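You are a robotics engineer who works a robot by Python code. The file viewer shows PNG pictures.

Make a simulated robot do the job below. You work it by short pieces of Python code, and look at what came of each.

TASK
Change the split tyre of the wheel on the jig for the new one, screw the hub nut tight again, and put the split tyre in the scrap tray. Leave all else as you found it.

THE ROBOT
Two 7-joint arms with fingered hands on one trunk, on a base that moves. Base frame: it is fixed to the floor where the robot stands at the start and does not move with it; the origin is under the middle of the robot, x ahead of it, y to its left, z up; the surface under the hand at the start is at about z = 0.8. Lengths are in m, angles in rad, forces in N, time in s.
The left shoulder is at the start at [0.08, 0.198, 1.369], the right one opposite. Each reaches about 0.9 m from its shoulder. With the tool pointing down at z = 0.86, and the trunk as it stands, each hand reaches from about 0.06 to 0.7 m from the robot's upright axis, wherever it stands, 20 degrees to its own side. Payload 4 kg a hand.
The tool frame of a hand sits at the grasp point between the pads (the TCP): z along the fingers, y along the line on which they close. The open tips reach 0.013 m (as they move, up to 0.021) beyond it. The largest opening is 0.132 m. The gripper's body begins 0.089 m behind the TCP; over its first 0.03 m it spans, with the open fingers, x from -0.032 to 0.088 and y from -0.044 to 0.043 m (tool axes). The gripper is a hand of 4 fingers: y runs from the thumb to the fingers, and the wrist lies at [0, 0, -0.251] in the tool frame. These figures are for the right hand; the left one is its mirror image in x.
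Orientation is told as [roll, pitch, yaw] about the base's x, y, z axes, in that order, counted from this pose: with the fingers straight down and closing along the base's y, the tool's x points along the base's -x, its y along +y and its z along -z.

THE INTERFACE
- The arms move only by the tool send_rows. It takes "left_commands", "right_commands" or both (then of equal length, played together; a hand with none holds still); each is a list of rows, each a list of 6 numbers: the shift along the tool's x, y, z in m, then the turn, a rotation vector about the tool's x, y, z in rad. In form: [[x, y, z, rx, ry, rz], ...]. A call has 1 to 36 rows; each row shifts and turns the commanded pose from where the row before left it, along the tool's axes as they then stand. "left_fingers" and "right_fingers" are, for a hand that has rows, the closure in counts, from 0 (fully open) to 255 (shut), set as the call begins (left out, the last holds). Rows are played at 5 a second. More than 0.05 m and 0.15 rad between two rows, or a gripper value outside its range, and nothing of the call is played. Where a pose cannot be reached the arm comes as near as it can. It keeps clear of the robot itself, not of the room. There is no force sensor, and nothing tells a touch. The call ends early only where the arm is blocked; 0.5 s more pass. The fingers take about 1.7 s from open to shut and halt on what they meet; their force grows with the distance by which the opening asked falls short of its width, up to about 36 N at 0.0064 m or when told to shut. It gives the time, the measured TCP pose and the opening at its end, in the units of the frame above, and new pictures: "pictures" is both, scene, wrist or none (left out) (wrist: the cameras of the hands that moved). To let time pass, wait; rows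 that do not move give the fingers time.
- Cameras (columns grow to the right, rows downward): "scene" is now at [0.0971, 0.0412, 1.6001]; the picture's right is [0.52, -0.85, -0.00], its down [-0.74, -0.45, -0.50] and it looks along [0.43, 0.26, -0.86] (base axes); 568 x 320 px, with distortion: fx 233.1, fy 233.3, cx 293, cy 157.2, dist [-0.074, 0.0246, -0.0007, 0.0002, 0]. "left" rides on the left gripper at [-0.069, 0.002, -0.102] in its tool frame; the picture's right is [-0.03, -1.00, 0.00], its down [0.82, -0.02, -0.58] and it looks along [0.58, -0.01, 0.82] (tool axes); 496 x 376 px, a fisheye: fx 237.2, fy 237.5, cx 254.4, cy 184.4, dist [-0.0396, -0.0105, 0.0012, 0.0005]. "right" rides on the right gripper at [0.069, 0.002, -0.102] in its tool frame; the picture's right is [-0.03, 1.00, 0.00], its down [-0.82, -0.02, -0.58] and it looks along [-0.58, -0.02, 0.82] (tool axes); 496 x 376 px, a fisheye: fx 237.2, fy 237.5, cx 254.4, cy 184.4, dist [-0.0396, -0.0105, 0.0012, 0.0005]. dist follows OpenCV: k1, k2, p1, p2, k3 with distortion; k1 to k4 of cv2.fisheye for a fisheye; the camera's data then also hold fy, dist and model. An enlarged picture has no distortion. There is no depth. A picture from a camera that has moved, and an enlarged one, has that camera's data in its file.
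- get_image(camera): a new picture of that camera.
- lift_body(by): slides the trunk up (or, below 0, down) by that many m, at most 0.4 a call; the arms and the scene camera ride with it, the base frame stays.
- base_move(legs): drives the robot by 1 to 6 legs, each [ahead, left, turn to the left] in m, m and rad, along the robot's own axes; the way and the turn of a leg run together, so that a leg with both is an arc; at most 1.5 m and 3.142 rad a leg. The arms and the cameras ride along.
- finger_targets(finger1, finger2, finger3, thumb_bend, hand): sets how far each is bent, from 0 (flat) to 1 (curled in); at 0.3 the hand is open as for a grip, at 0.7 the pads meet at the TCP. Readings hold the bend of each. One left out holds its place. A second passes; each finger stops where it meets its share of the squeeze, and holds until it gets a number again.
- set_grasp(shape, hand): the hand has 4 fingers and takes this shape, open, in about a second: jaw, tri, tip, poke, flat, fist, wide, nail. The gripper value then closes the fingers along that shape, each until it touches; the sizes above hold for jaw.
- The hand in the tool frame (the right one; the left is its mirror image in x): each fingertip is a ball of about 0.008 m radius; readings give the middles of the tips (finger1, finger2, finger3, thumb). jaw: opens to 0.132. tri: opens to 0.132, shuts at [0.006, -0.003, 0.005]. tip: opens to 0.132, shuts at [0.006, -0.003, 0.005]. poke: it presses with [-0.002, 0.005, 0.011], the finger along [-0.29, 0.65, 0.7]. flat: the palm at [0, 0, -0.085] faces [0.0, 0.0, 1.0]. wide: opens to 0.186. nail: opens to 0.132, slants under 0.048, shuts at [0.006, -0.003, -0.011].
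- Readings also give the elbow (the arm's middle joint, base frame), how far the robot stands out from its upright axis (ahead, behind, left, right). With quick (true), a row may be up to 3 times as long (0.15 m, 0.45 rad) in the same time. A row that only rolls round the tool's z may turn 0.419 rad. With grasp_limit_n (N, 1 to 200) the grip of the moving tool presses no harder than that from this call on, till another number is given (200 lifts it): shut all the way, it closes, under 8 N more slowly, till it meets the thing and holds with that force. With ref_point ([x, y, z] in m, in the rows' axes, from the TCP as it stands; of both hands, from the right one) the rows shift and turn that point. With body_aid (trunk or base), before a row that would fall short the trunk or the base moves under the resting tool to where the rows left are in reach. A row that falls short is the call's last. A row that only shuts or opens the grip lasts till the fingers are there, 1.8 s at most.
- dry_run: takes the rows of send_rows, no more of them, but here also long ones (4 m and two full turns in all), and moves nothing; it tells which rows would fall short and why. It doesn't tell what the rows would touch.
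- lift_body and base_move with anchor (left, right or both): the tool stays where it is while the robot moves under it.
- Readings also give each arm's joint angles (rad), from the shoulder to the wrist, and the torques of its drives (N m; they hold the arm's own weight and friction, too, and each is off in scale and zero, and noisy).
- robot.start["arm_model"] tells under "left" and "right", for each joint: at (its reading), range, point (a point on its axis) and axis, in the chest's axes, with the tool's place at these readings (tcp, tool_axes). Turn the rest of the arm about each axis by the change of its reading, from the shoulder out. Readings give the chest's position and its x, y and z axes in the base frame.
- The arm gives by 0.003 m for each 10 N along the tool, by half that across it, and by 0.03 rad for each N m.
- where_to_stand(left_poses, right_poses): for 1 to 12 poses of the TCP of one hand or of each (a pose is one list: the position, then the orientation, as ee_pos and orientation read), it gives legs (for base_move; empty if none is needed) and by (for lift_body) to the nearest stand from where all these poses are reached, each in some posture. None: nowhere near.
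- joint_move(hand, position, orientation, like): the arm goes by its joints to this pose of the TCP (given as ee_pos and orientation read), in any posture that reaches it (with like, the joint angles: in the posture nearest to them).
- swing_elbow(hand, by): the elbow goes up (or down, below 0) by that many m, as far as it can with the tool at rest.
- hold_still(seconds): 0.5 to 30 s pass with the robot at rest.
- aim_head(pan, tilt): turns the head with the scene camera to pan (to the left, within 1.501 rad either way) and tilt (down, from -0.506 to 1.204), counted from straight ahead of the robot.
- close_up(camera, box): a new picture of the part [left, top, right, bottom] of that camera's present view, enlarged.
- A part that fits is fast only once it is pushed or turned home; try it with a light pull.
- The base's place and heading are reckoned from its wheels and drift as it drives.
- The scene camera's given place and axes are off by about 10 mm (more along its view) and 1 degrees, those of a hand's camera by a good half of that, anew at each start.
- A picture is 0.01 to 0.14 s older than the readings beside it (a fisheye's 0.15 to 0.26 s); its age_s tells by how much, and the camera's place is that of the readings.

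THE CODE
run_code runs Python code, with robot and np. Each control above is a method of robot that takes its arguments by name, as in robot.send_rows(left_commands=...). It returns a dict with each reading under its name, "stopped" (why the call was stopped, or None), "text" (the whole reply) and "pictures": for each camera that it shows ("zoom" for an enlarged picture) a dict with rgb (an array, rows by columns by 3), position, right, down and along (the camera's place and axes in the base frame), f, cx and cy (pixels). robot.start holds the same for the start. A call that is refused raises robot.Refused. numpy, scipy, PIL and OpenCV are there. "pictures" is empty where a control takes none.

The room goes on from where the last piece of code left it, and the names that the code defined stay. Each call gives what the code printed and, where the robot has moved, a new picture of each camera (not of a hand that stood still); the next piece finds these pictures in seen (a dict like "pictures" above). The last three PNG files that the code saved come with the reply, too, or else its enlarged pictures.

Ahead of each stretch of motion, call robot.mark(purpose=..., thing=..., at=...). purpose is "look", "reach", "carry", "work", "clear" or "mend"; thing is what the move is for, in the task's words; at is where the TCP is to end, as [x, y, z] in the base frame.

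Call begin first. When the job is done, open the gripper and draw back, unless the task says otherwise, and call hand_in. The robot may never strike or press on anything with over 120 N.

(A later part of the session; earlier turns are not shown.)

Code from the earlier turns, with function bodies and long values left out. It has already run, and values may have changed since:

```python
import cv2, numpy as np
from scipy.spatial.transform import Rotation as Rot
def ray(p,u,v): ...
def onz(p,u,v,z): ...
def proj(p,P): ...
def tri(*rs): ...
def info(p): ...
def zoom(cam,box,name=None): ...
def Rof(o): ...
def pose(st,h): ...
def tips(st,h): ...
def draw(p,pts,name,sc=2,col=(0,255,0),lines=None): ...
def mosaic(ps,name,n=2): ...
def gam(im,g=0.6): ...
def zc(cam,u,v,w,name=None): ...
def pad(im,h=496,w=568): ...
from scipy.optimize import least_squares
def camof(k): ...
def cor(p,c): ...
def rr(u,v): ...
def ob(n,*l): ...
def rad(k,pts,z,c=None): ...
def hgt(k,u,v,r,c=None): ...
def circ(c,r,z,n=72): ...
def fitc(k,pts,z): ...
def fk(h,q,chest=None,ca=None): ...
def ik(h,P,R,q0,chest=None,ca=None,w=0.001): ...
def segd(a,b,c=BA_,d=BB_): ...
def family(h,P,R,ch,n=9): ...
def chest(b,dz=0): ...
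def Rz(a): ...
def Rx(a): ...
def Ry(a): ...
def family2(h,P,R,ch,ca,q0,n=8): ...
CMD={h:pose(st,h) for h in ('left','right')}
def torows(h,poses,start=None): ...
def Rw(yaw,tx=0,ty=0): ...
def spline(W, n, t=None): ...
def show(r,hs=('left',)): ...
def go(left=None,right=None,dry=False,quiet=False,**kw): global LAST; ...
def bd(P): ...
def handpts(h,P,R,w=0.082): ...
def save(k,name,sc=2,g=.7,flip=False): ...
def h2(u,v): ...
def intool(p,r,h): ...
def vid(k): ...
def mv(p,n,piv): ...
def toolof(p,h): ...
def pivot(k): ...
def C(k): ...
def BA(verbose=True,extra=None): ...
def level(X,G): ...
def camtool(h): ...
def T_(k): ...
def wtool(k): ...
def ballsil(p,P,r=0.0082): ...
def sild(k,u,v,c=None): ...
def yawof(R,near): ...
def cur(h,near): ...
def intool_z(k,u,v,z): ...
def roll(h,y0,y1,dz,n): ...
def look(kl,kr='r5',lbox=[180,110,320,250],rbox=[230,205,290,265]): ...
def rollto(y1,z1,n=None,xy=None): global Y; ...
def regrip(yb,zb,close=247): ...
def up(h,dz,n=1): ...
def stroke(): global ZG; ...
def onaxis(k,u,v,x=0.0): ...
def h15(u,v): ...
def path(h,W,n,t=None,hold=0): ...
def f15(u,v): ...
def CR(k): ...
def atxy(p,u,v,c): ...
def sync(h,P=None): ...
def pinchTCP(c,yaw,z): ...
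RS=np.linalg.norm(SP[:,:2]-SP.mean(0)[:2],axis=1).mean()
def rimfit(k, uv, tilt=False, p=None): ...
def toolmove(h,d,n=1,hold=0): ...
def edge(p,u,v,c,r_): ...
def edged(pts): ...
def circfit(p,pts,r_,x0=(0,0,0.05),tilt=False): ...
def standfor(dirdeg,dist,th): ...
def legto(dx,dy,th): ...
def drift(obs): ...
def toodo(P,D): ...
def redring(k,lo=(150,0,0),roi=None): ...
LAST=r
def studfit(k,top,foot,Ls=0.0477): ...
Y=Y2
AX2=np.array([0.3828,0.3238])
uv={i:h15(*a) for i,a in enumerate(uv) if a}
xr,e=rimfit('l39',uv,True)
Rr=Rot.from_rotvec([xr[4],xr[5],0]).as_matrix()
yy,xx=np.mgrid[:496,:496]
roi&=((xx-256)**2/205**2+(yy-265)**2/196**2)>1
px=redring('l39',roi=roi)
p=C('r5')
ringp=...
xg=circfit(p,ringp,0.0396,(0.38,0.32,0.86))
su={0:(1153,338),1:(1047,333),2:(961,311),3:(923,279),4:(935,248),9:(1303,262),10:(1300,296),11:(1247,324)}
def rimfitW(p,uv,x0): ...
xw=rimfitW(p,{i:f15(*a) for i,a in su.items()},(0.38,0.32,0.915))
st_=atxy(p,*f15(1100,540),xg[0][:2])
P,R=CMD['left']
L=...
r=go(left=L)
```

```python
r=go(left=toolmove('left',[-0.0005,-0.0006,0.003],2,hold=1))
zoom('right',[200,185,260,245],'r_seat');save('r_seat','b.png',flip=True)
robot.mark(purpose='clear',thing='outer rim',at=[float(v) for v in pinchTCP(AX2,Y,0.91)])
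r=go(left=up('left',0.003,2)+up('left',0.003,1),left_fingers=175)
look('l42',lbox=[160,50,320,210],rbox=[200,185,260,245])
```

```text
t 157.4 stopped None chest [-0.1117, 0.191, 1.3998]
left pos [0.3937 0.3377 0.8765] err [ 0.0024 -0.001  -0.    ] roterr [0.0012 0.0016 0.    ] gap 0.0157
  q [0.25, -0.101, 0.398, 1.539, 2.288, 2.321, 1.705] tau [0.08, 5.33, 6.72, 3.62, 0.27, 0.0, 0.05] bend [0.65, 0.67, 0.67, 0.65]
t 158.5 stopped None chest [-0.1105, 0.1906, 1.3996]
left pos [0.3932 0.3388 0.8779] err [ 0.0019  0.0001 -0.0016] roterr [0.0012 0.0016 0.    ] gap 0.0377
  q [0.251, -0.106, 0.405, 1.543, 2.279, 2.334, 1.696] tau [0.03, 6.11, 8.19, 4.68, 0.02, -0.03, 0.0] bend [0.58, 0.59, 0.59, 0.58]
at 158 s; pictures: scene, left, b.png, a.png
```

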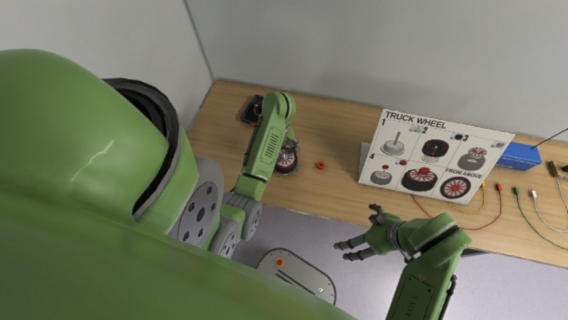

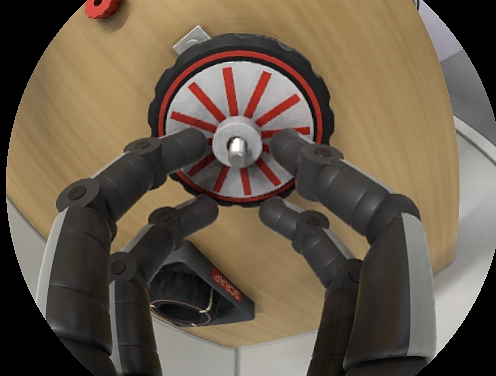

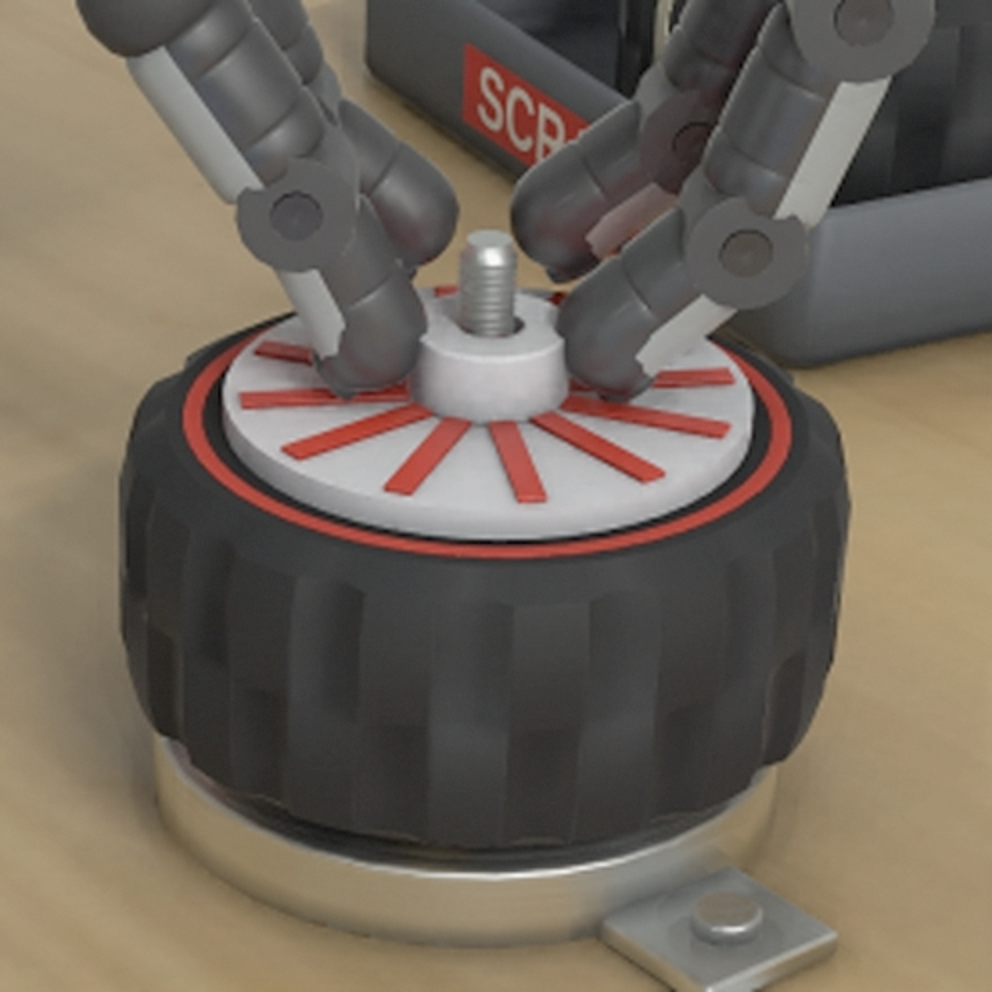

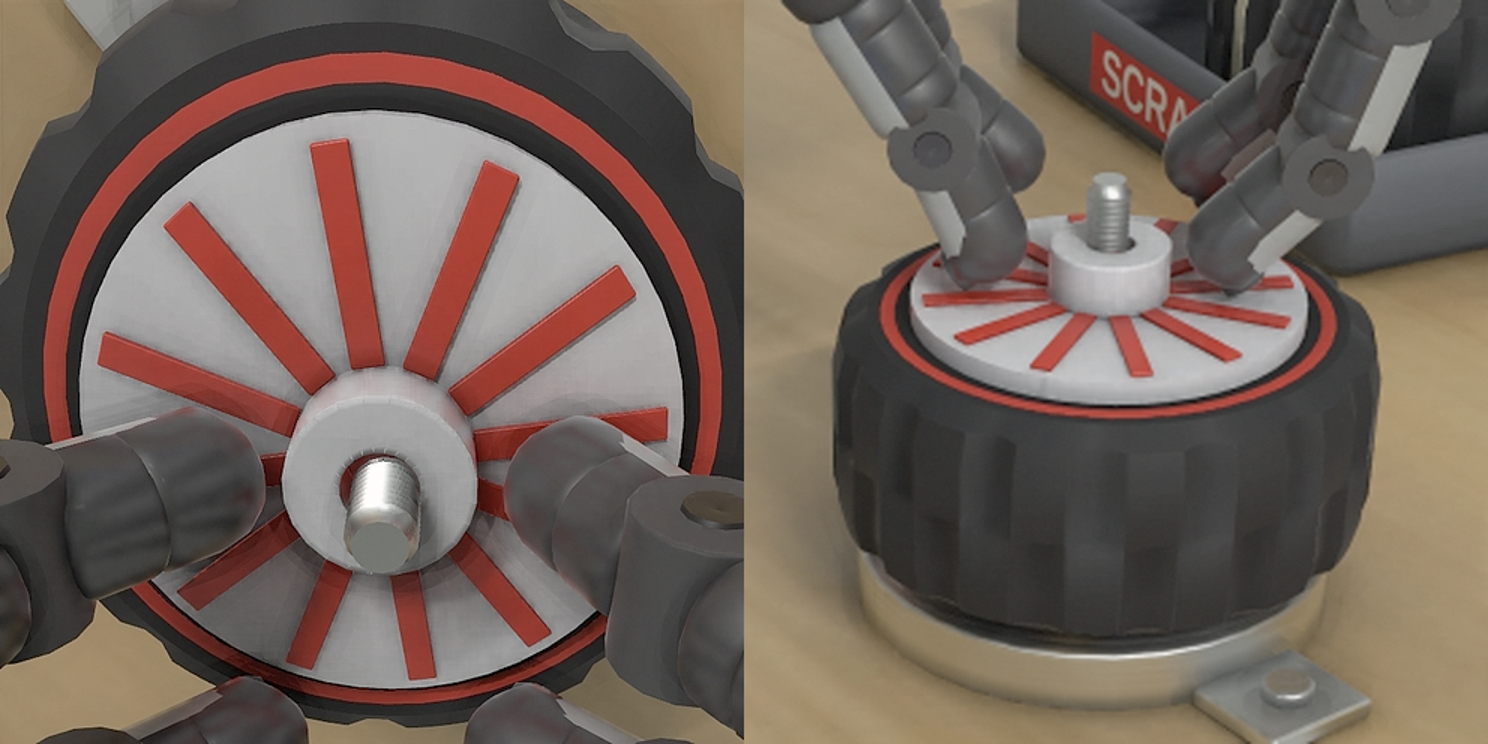

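```python
uv=[(503,167),(628,279),(667,422),None,(540,641),(423,679),(298,667),(186,604),None,(100,348),(177,214),(328,141)]
uv={i:h15(*a) for i,a in enumerate(uv) if a}
x,e=rimfit('l42',uv,True);print(x,e)
print('stud top',onaxis('l42',*h15(379,547),x[0]))
P,R=pose(LAST,'left');print('rim world',P+R@x[:3],'cmd',CMD['left'][0]+CMD['left'][1]@x[:3])
RIMCMD=CMD['left'][0]+CMD['left'][1]@x[:3]
NUT2=np.array([0.4115,0.1822]);Y2=-1.6
robot.mark(purpose='reach',thing='hub nut',at=[float(NUT2[0]),float(NUT2[1]),0.817])
c=cur('left',Y)
L=path('left',[c,[c[0],c[1],0.91,Y+0.05],[0.402,0.27,0.912,-1.9],[0.41,0.195,0.868,Y2-0.05],[*NUT2,0.838,Y2]],13,t=[0,3,6.5,10.5,13],hold=2)
r=go(left=L,left_fingers=185);Y=Y2
look('l43',lbox=[170,90,310,230],rbox=[145,145,205,205])
```

```text
[-0.0178  0.0008  0.0157  3.5105 -0.011   0.0105] 0.38702329587535556
stud top [-0.0178  0.0003 -0.0062]
rim world [0.3834 0.324  0.8622] cmd [0.3815 0.3238 0.8638]
t 161.5 stopped None chest [-0.1115, 0.1909, 1.4001]
left pos [0.4133 0.1811 0.8362] err [ 0.0018 -0.0011 -0.0018] roterr [0.0011 0.002  0.    ] gap 0.0357
  q [-0.122, 0.192, 0.127, 1.372, 2.429, 2.093, 2.82] tau [0.83, 7.33, 8.84, 5.1, 0.17, -0.09, -0.04] bend [0.59, 0.59, 0.59, 0.59]
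at 162 s; pictures: scene, left, a.png
```

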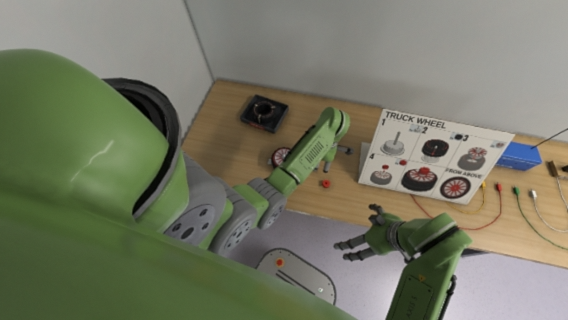

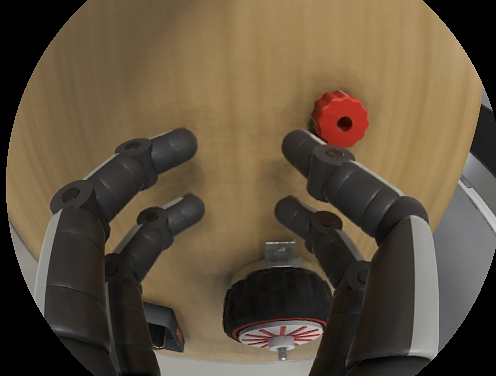

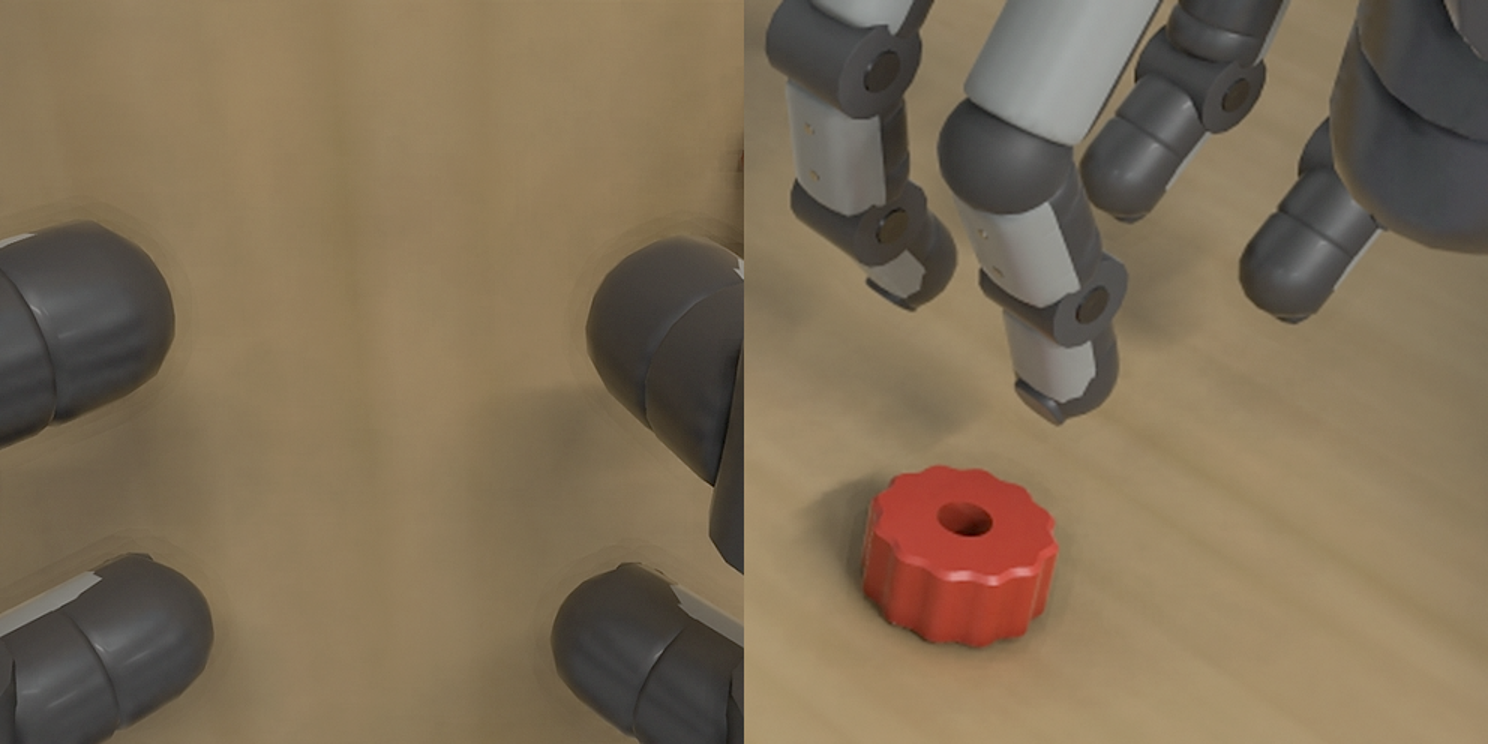

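```python
zoom('left',[295,75,385,165],'l44');save('l44','b.png')
zoom('scene',[255,130,375,200],'sD');save('sD','c.png')
print(tri(ray(C('r5'),*f15(965,519)),ray(cor(seen['left'],'left'),344.5,124)))
```

```text
(array([0.358 , 0.1571, 0.8162]), [0.00014631738459650533, 0.0001463173845964354])
at 162 s; pictures: b.png, c.png
```

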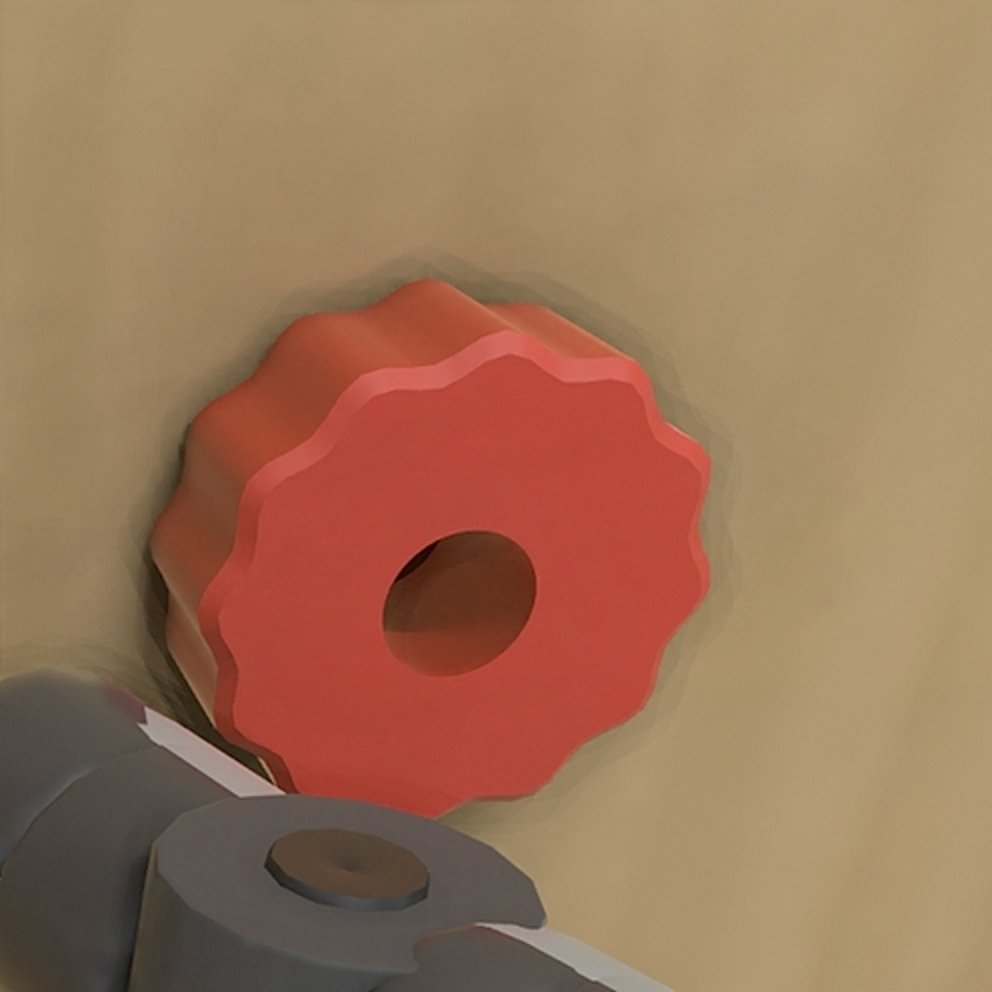

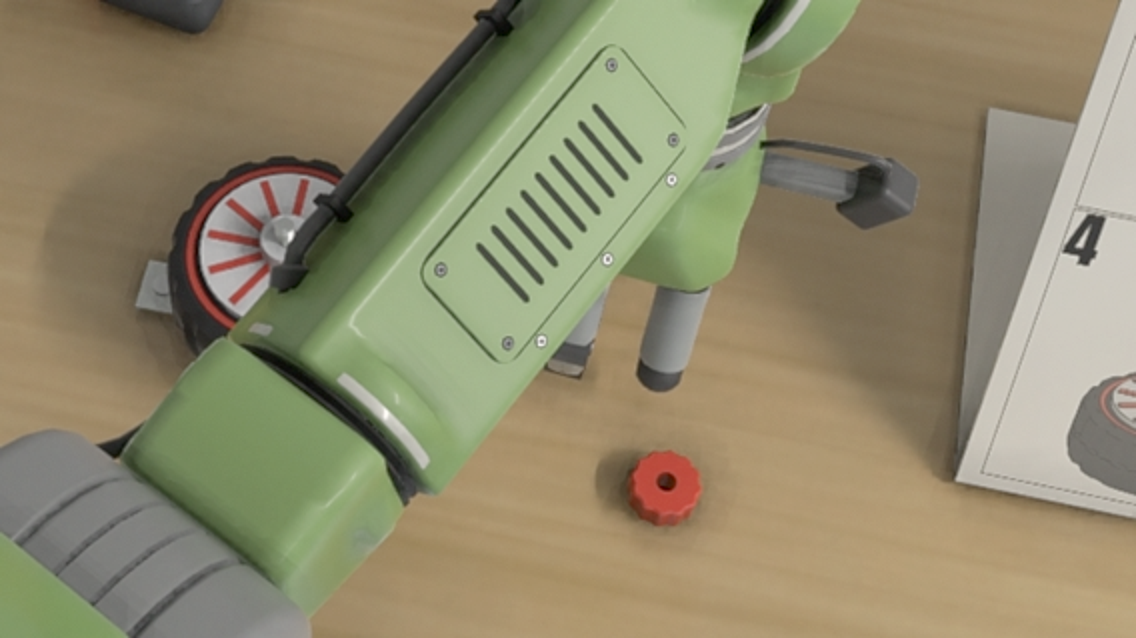

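```python
xn=intool_z('l44',*h2(460,603),0.8362-0.8165);print(xn)
P,R=CMD['left'];Tn=P+R@xn;print(Tn)
robot.mark(purpose='reach',thing='hub nut',at=[0.358,0.157,0.817])
c=cur('left',Y);Y2=-1.9
L=path('left',[c,[(c[0]+Tn[0])/2,(c[1]+Tn[1])/2,0.845,-1.75],[Tn[0],Tn[1],0.837,Y2]],6,hold=2)
r=go(left=L);Y=Y2
look('l45',lbox=[170,90,310,230],rbox=[145,140,205,200])
```

```text
[-0.0266 -0.0516  0.0197]
[0.3591 0.1571 0.8183]
t 163.4 stopped None chest [-0.1119, 0.1909, 1.4001]
left pos [0.3601 0.1583 0.8359] err [ 0.001   0.0012 -0.0011] roterr [ 0.0022  0.0003 -0.001 ] gap 0.0357
  q [-0.237, 0.063, 0.171, 1.487, 2.4, 2.136, 2.609] tau [0.98, 6.19, 7.93, 4.95, 0.09, 0.07, -0.04] bend [0.59, 0.59, 0.59, 0.59]
at 163 s; pictures: scene, left, a.png
```

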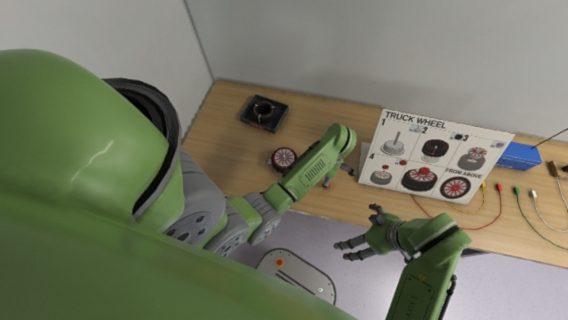

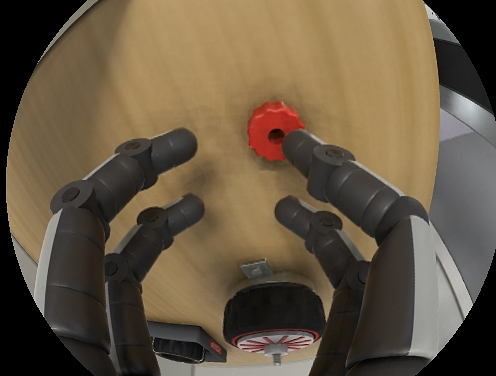

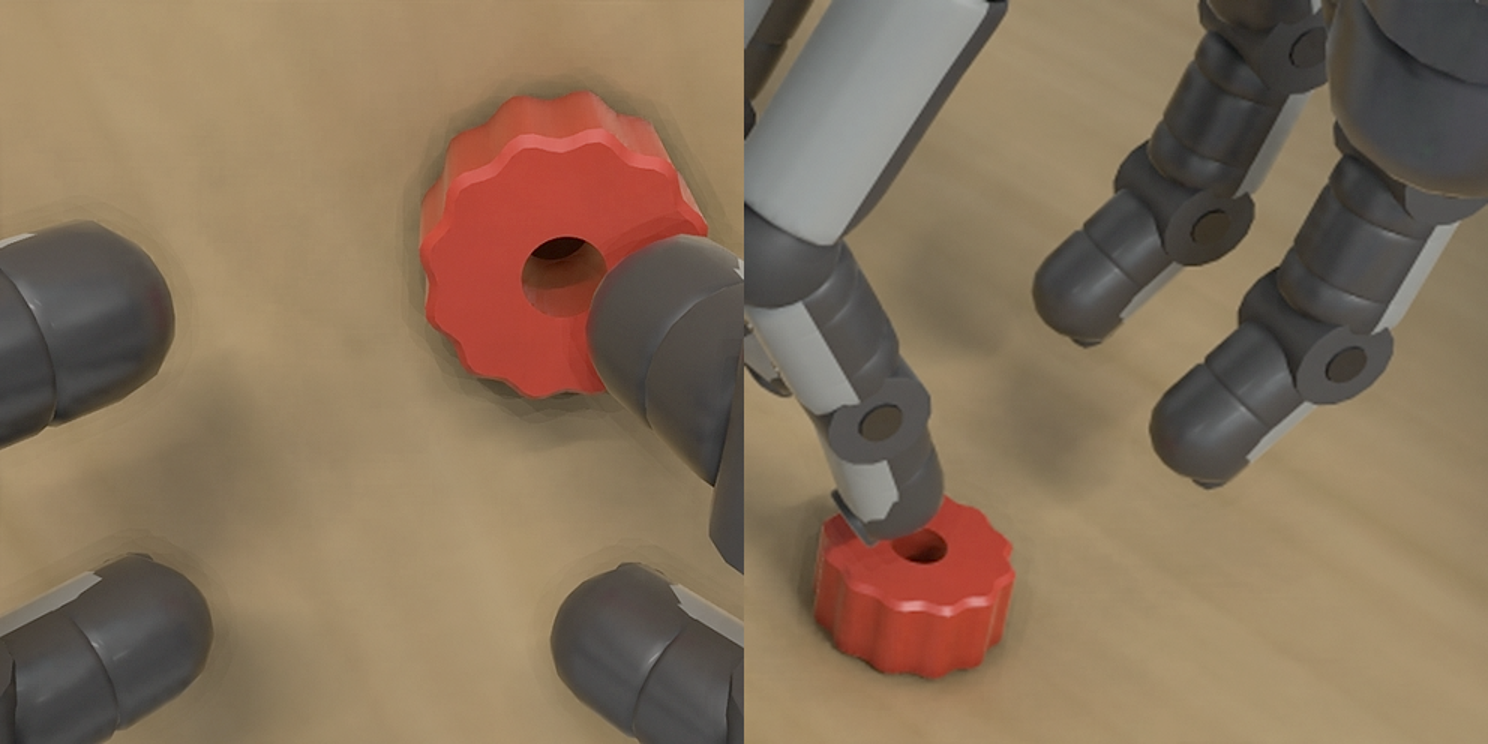

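```python
print(tri(ray(C('r5'),*f15(919,545)),ray(C('l45'),*h15(565,277))))
r=robot.hold_still(seconds=0.6);LAST=r;show(r)
look('l46',lbox=[170,90,310,230],rbox=[145,140,205,200])
```

```text
(array([0.3362, 0.1458, 0.8173]), [0.0007376086436021803, 0.0007376086436022445])
t 164.0 stopped None chest [-0.1101, 0.1901, 1.4006]
left pos [0.36   0.1584 0.836 ] err [ 0.0009  0.0013 -0.001 ] roterr [ 0.0041 -0.0003  0.002 ] gap 0.0357
  q [-0.237, 0.063, 0.171, 1.487, 2.4, 2.136, 2.609] tau [0.13, 6.58, 8.02, 4.62, 0.09, 0.02, -0.03] bend [0.59, 0.59, 0.59, 0.59]
at 164 s; pictures: scene, a.png
```

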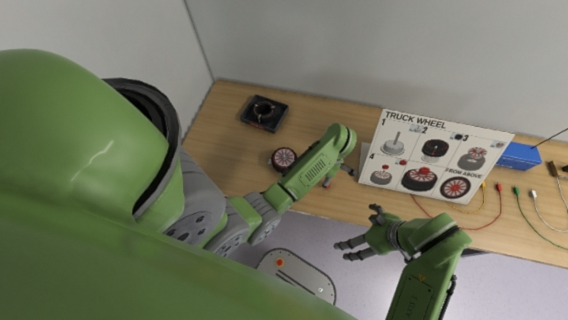

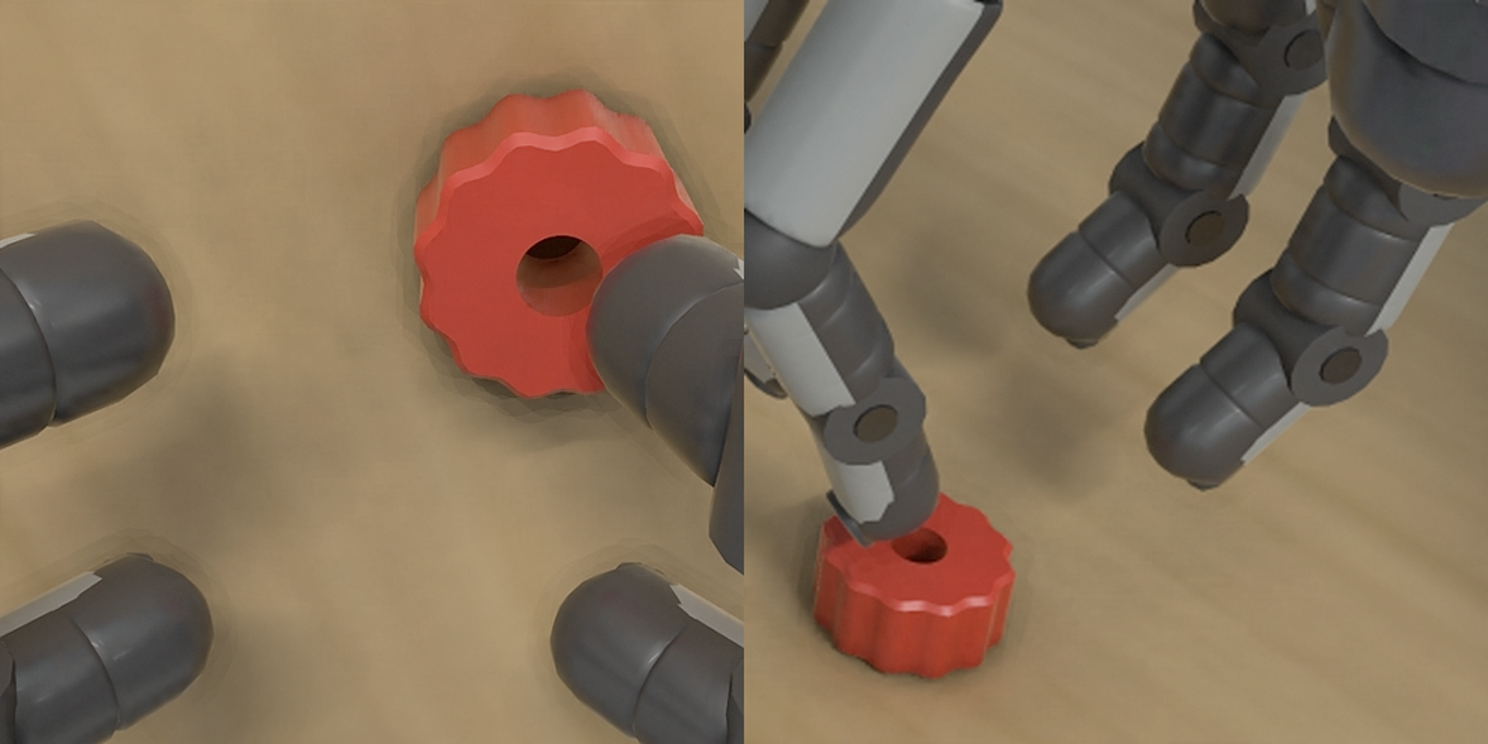

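```python
xn=intool_z('l46',*h15(560,276),0.8360-0.8167);print(xn)
P,R=CMD['left'];Tn=P+R@xn;print(Tn)
robot.mark(purpose='reach',thing='hub nut',at=[0.336,0.146,0.817])
c=cur('left',Y)
L=path('left',[c,[Tn[0]+0.003,Tn[1]+0.0015,0.836,Y],[Tn[0],Tn[1],0.828,Y],[Tn[0],Tn[1],Tn[2]+0.0015,Y]],7,t=[0,3,5,7],hold=2)
r=go(left=L)
look('l47',lbox=[180,110,320,250],rbox=[150,135,210,195])
```

```text
[-0.0176 -0.0172  0.0193]
[0.3371 0.146  0.8177]
t 165.9 stopped None chest [-0.1102, 0.1901, 1.4006]
left pos [0.3382 0.146  0.8185] err [ 0.0011  0.     -0.0007] roterr [ 0.0041 -0.0003  0.002 ] gap 0.0357
  q [-0.293, 0.037, 0.145, 1.499, 2.436, 2.073, 2.702] tau [0.4, 5.85, 7.85, 5.0, 0.04, 0.02, -0.04] bend [0.59, 0.59, 0.59, 0.59]
at 166 s; pictures: scene, left, a.png
```

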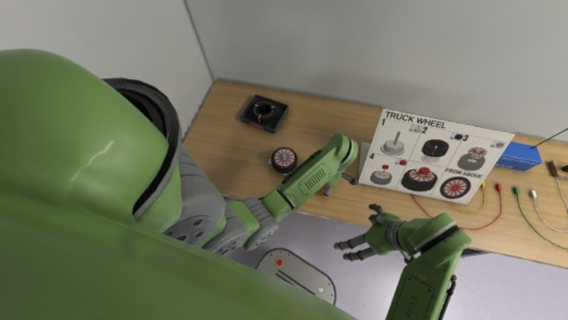

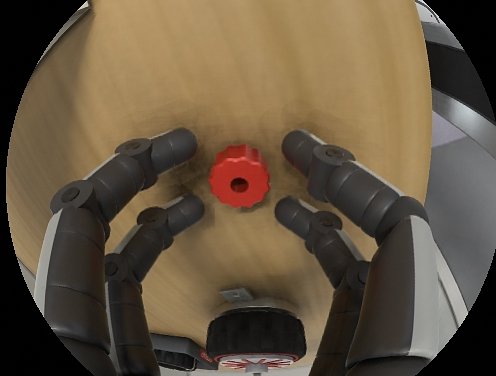

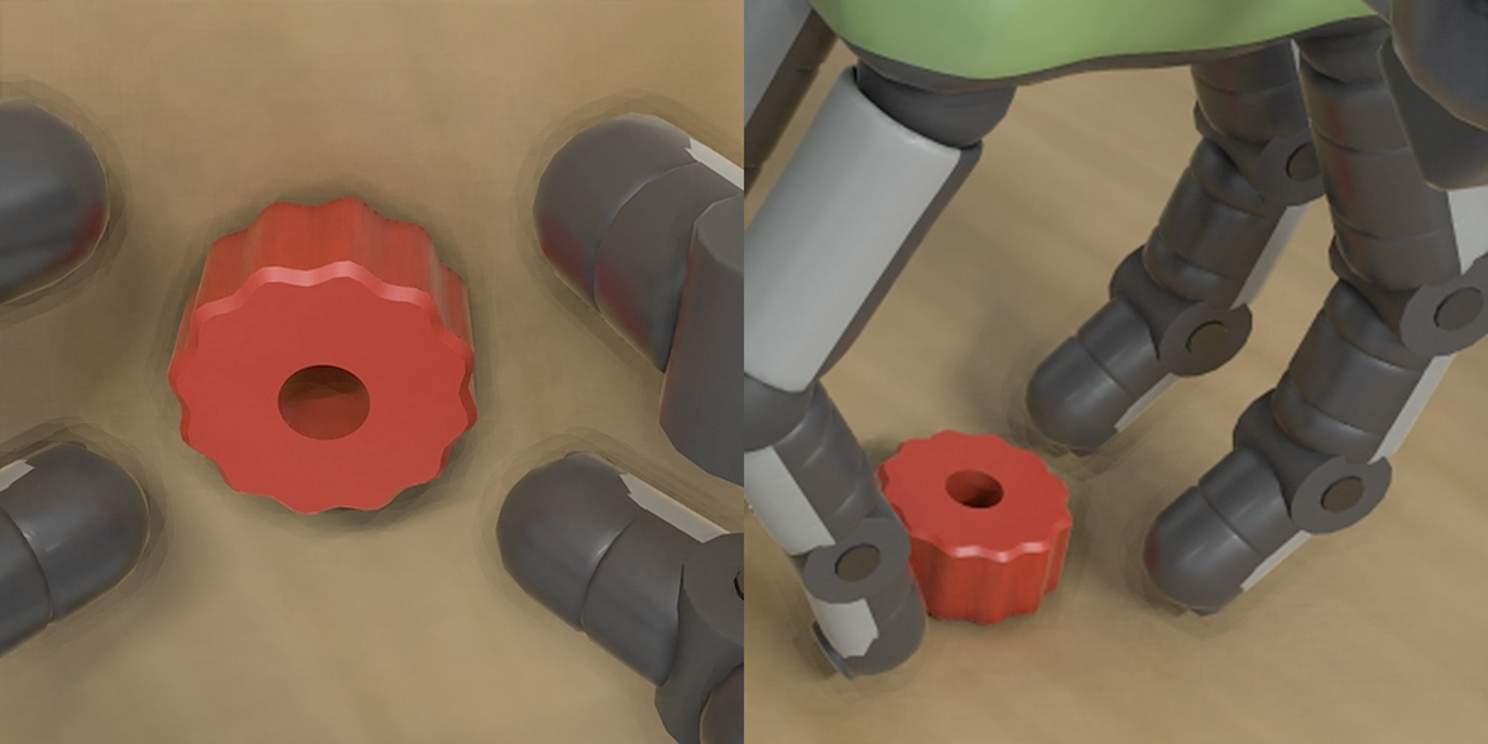

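```python
print(onaxis('l47',*h15(324,402)))
lob=[h15(*a) for a in [(168,378),(182,440),(234,492),(305,514),(380,508),(440,476),(476,420),(474,358)]]
print(circfit(T_('l47'),lob,0.015,(0,0,0)))
r=go(left=toolmove('left',[0,0,0.0015],1,hold=1),quiet=True)
r=go(left=[CMD['left']],left_fingers=246,grasp_limit_n=200);print(r['left_fingertips'])
robot.mark(purpose='carry',thing='hub nut',at=[0.383,0.324,0.893])
r=go(left=up('left',0.016,3));print(r['left_fingertips'])
look('l48',lbox=[180,110,320,250],rbox=[150,140,210,200])
```

```text
[ 0.     -0.0003  0.0025]
(array([ 0.002 , -0.0001,  0.006 ]), np.float64(7.364797227055762e-05))
t 168.0 stopped None chest [-0.1104, 0.1901, 1.4006]
left pos [0.3388 0.1454 0.8174] err [ 0.0017 -0.0006 -0.0003] roterr [ 0.0035 -0.0022  0.002 ] gap 0.0037
  q [-0.291, 0.038, 0.141, 1.494, 2.442, 2.063, 2.707] tau [0.16, 5.71, 7.1, 4.1, 0.06, 0.01, -0.08] bend [0.71, 0.74, 0.71, 0.74]
[[-0.0181, 0.0059, 0.0026], [0.0182, 0.0001, 0.001], [0.0183, -0.006, 0.0033], [-0.0205, 0.0011, 0.0002]]
t 169.1 stopped None chest [-0.1102, 0.1901, 1.4006]
left pos [0.3371 0.146  0.8323] err [-0.      0.     -0.0014] roterr [ 0.0035 -0.0022  0.002 ] gap 0.0027
  q [-0.293, 0.021, 0.173, 1.527, 2.4, 2.135, 2.667] tau [0.23, 6.25, 7.6, 4.68, 0.01, 0.11, 0.02] bend [0.7, 0.7, 0.68, 0.71]
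[[-0.018, 0.0077, 0.0039], [0.0182, 0.0079, 0.0035], [0.0179, -0.0112, 0.0047], [-0.02, -0.0057, 0.004]]
at 169 s; pictures: scene, left, a.png
```

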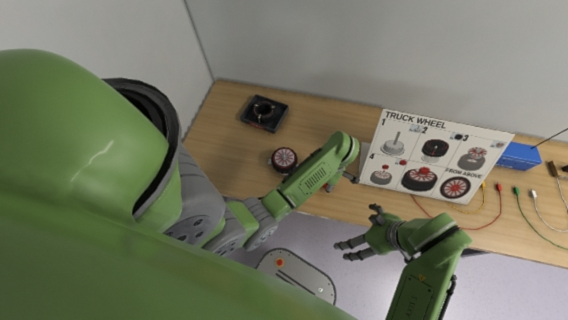

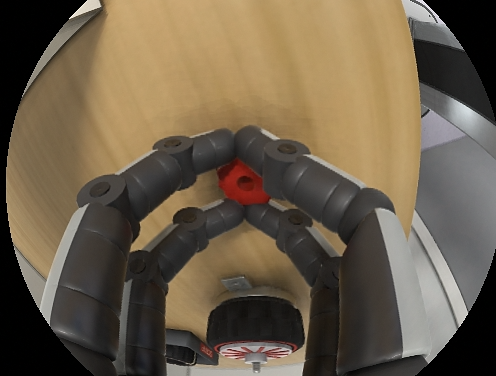

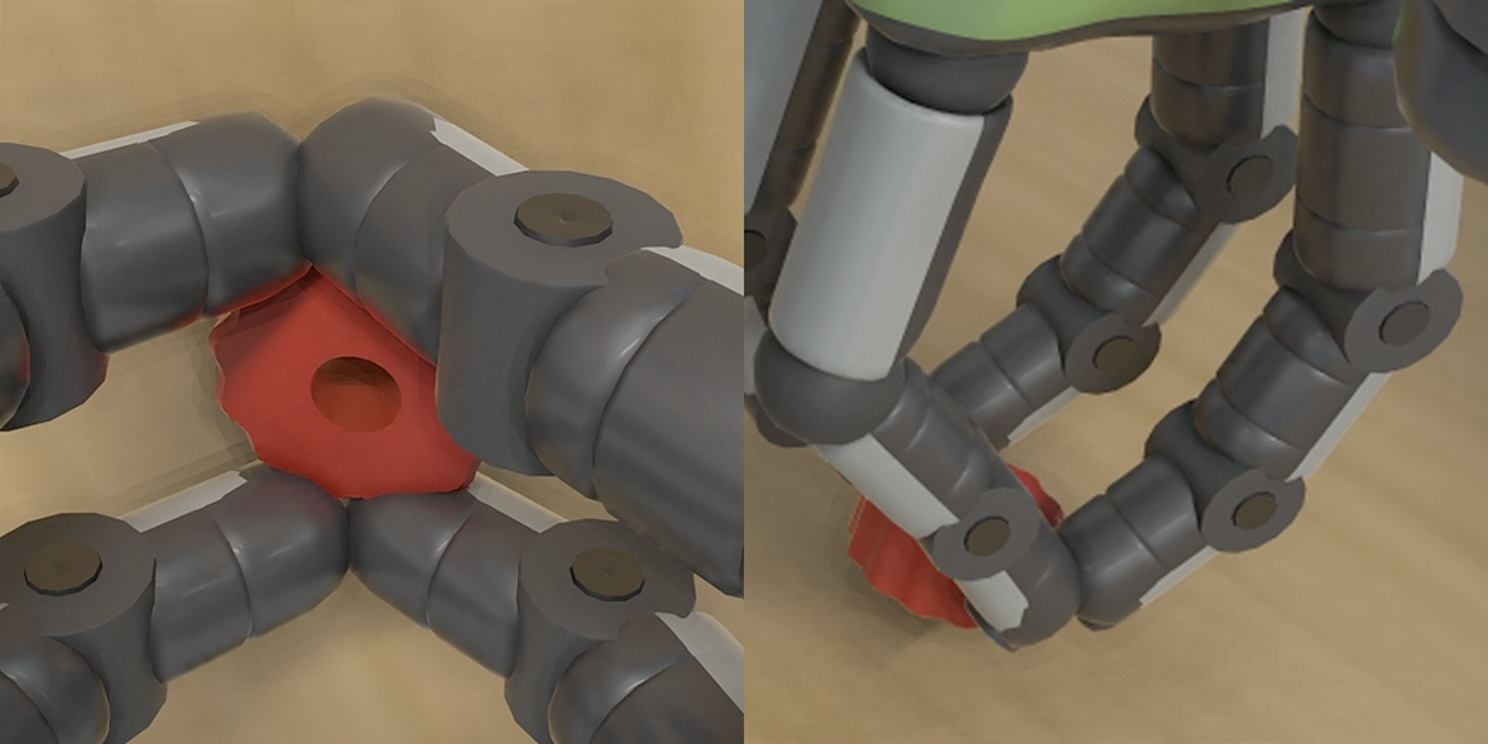

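```python
zoom('left',[205,145,285,225],'l49');save('l49','b.png',g=.55)
zoom('right',[175,135,215,175],'r49');save('r49','c.png',flip=True,g=.6)
```

```text
at 169 s; pictures: b.png, c.png
```

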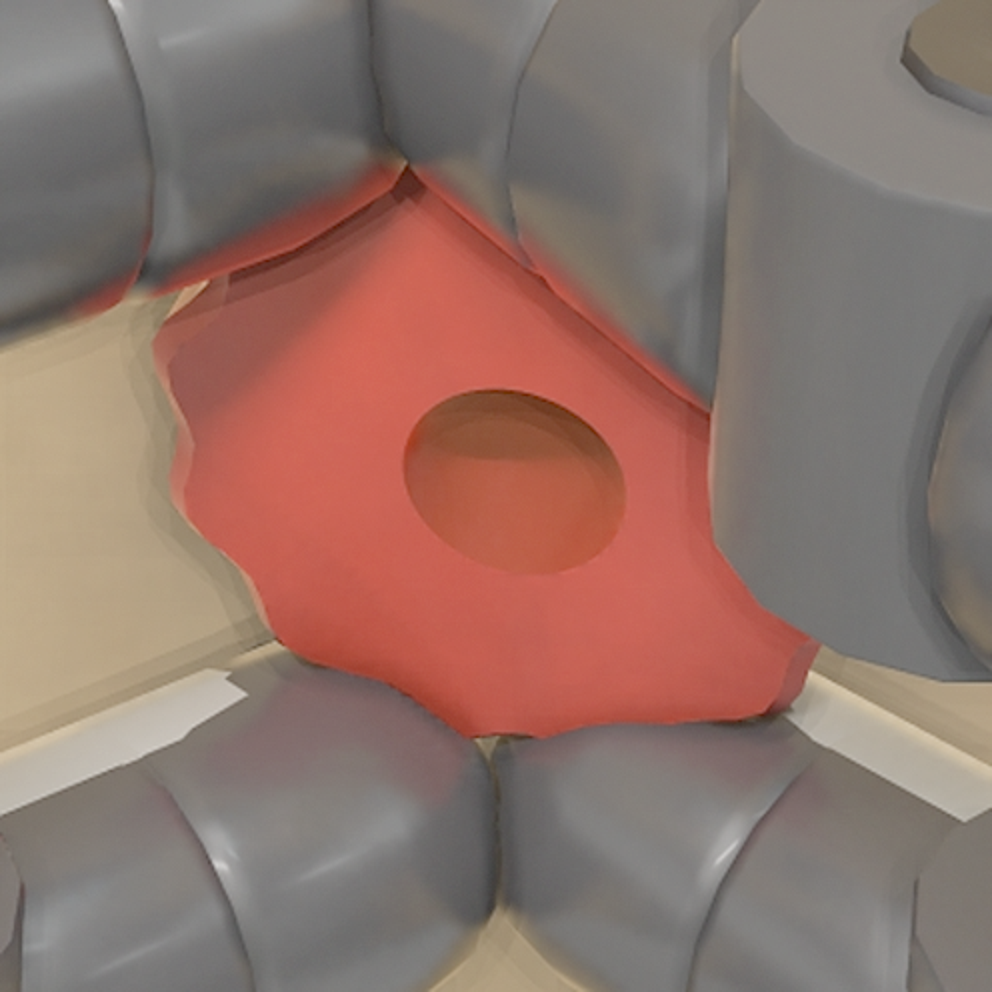

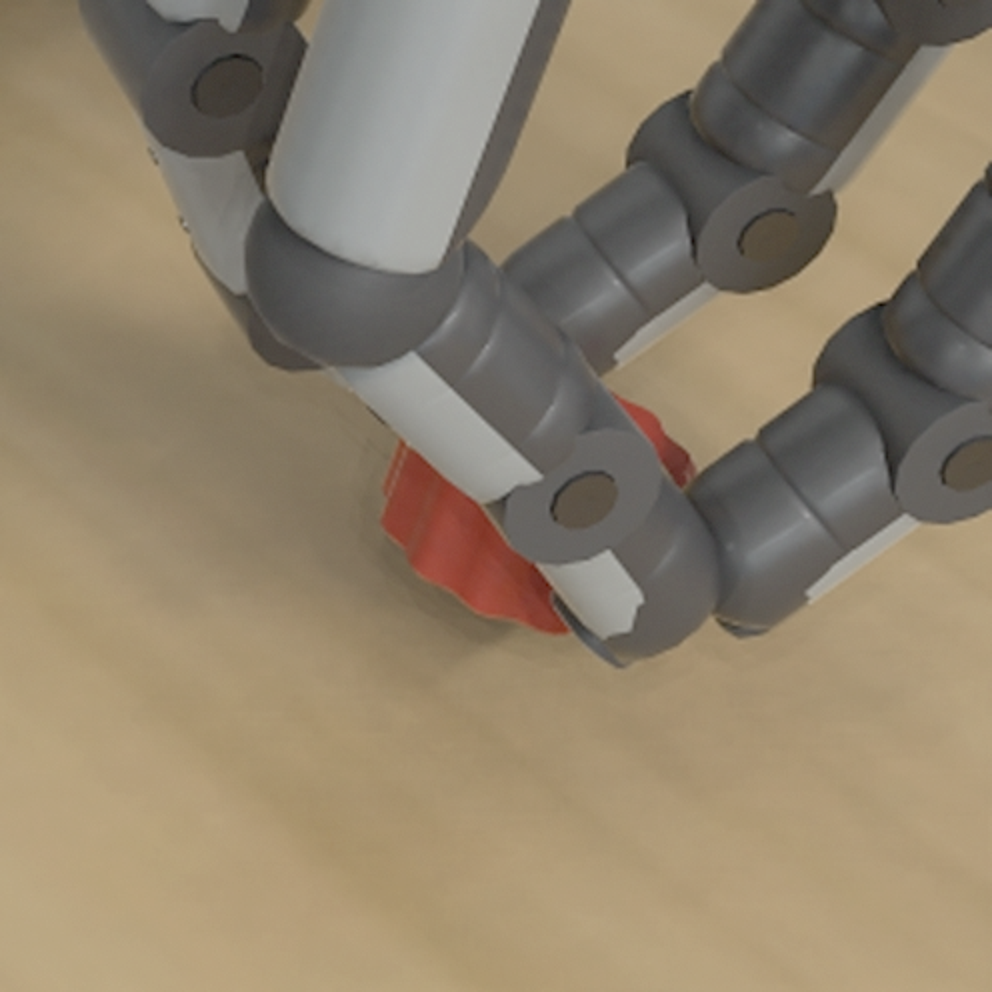

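```python
robot.mark(purpose='mend',thing='hub nut',at=[0.337,0.146,0.82])
r=go(left=up('left',-0.0135,4)+up('left',-0.0135,1))
r=robot.finger_targets(finger2=0.58,finger3=0.58,hand='left');LAST=r;show(r);print(r['left_fingertips'])
look('l50',lbox=[180,110,320,250],rbox=[160,130,220,190])
```

```text
t 170.5 stopped None chest [-0.1104, 0.1901, 1.4006]
left pos [0.3381 0.1446 0.82  ] err [ 0.001  -0.0014 -0.0002] roterr [ 0.0035 -0.0022  0.002 ] gap 0.0049
  q [-0.295, 0.035, 0.148, 1.499, 2.435, 2.075, 2.704] tau [0.12, 5.98, 7.73, 4.65, 0.12, -0.18, 0.02] bend [0.7, 0.7, 0.68, 0.71]
t 171.7 stopped None chest [-0.1102, 0.1901, 1.4006]
left pos [0.3381 0.1446 0.8195] err [ 0.001  -0.0014 -0.0007] roterr [ 0.0041 -0.0003  0.002 ] gap 0.003
  q [-0.295, 0.035, 0.147, 1.499, 2.436, 2.073, 2.704] tau [0.39, 6.24, 7.7, 4.8, 0.06, -0.03, -0.04] bend [0.7, 0.57, 0.56, 0.69]
[[-0.0182, 0.0095, 0.0044], [0.0175, 0.0285, 0.0047], [0.0179, -0.0326, 0.005], [-0.0175, -0.0089, 0.0051]]
at 172 s; pictures: scene, left, a.png
```

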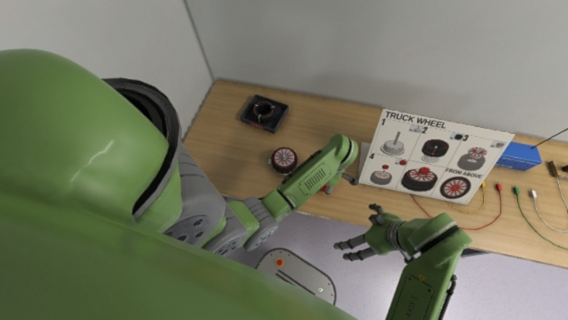

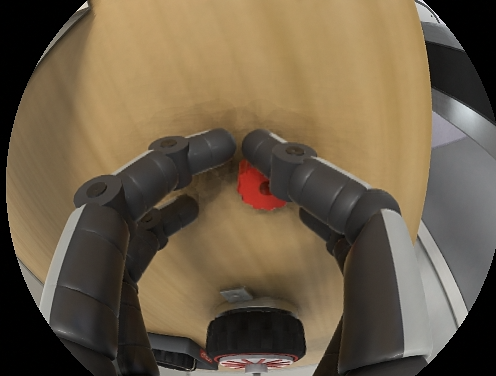

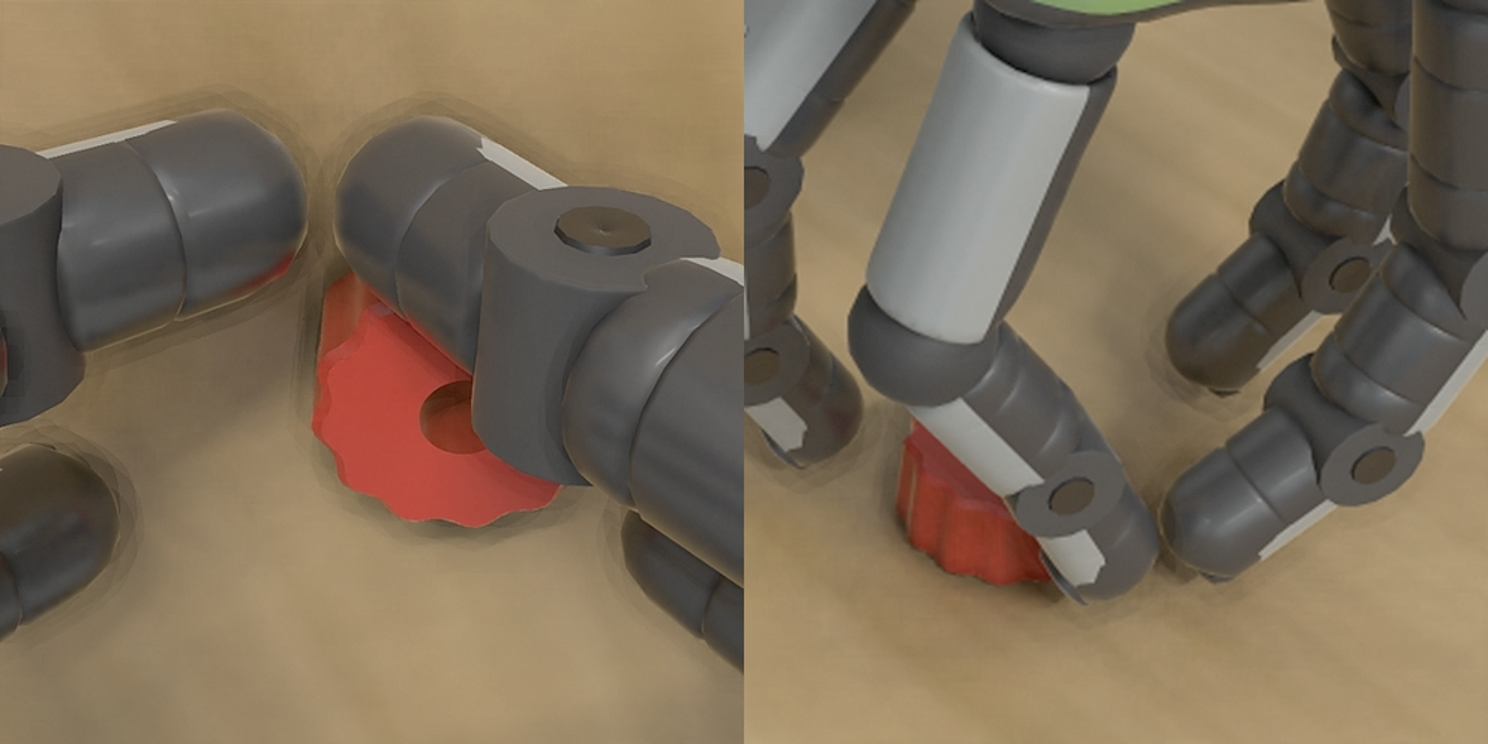

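```python
xn=intool_z('l50',*h15(466,417),0.005);print(xn)
P,R=CMD['left'];Tn=P+R@(xn+[0.0182,0,0]);print(Tn)
r=go(left=up('left',0.016,2),quiet=True)
robot.mark(purpose='reach',thing='hub nut',at=[float(Tn[0]),float(Tn[1]),0.816])
c=cur('left',Y)
L=path('left',[c,[Tn[0],Tn[1],0.836,Y]],4,hold=3)
r=go(left=L,left_fingers=168)
look('l51',lbox=[170,60,310,200],rbox=[160,130,220,190])
```

```text
[ 0.0032 -0.0139  0.005 ]
[0.3309 0.1707 0.8152]
t 174.0 stopped None chest [-0.1102, 0.1901, 1.4006]
left pos [0.331  0.1694 0.8333] err [ 0.0001 -0.0013 -0.0027] roterr [ 0.0041 -0.0003  0.002 ] gap 0.0448
  q [-0.246, -0.04, 0.19, 1.581, 2.389, 2.154, 2.609] tau [0.0, 5.94, 7.44, 4.62, 0.02, 0.1, -0.04] bend [0.56, 0.57, 0.56, 0.56]
at 174 s; pictures: scene, left, a.png
```

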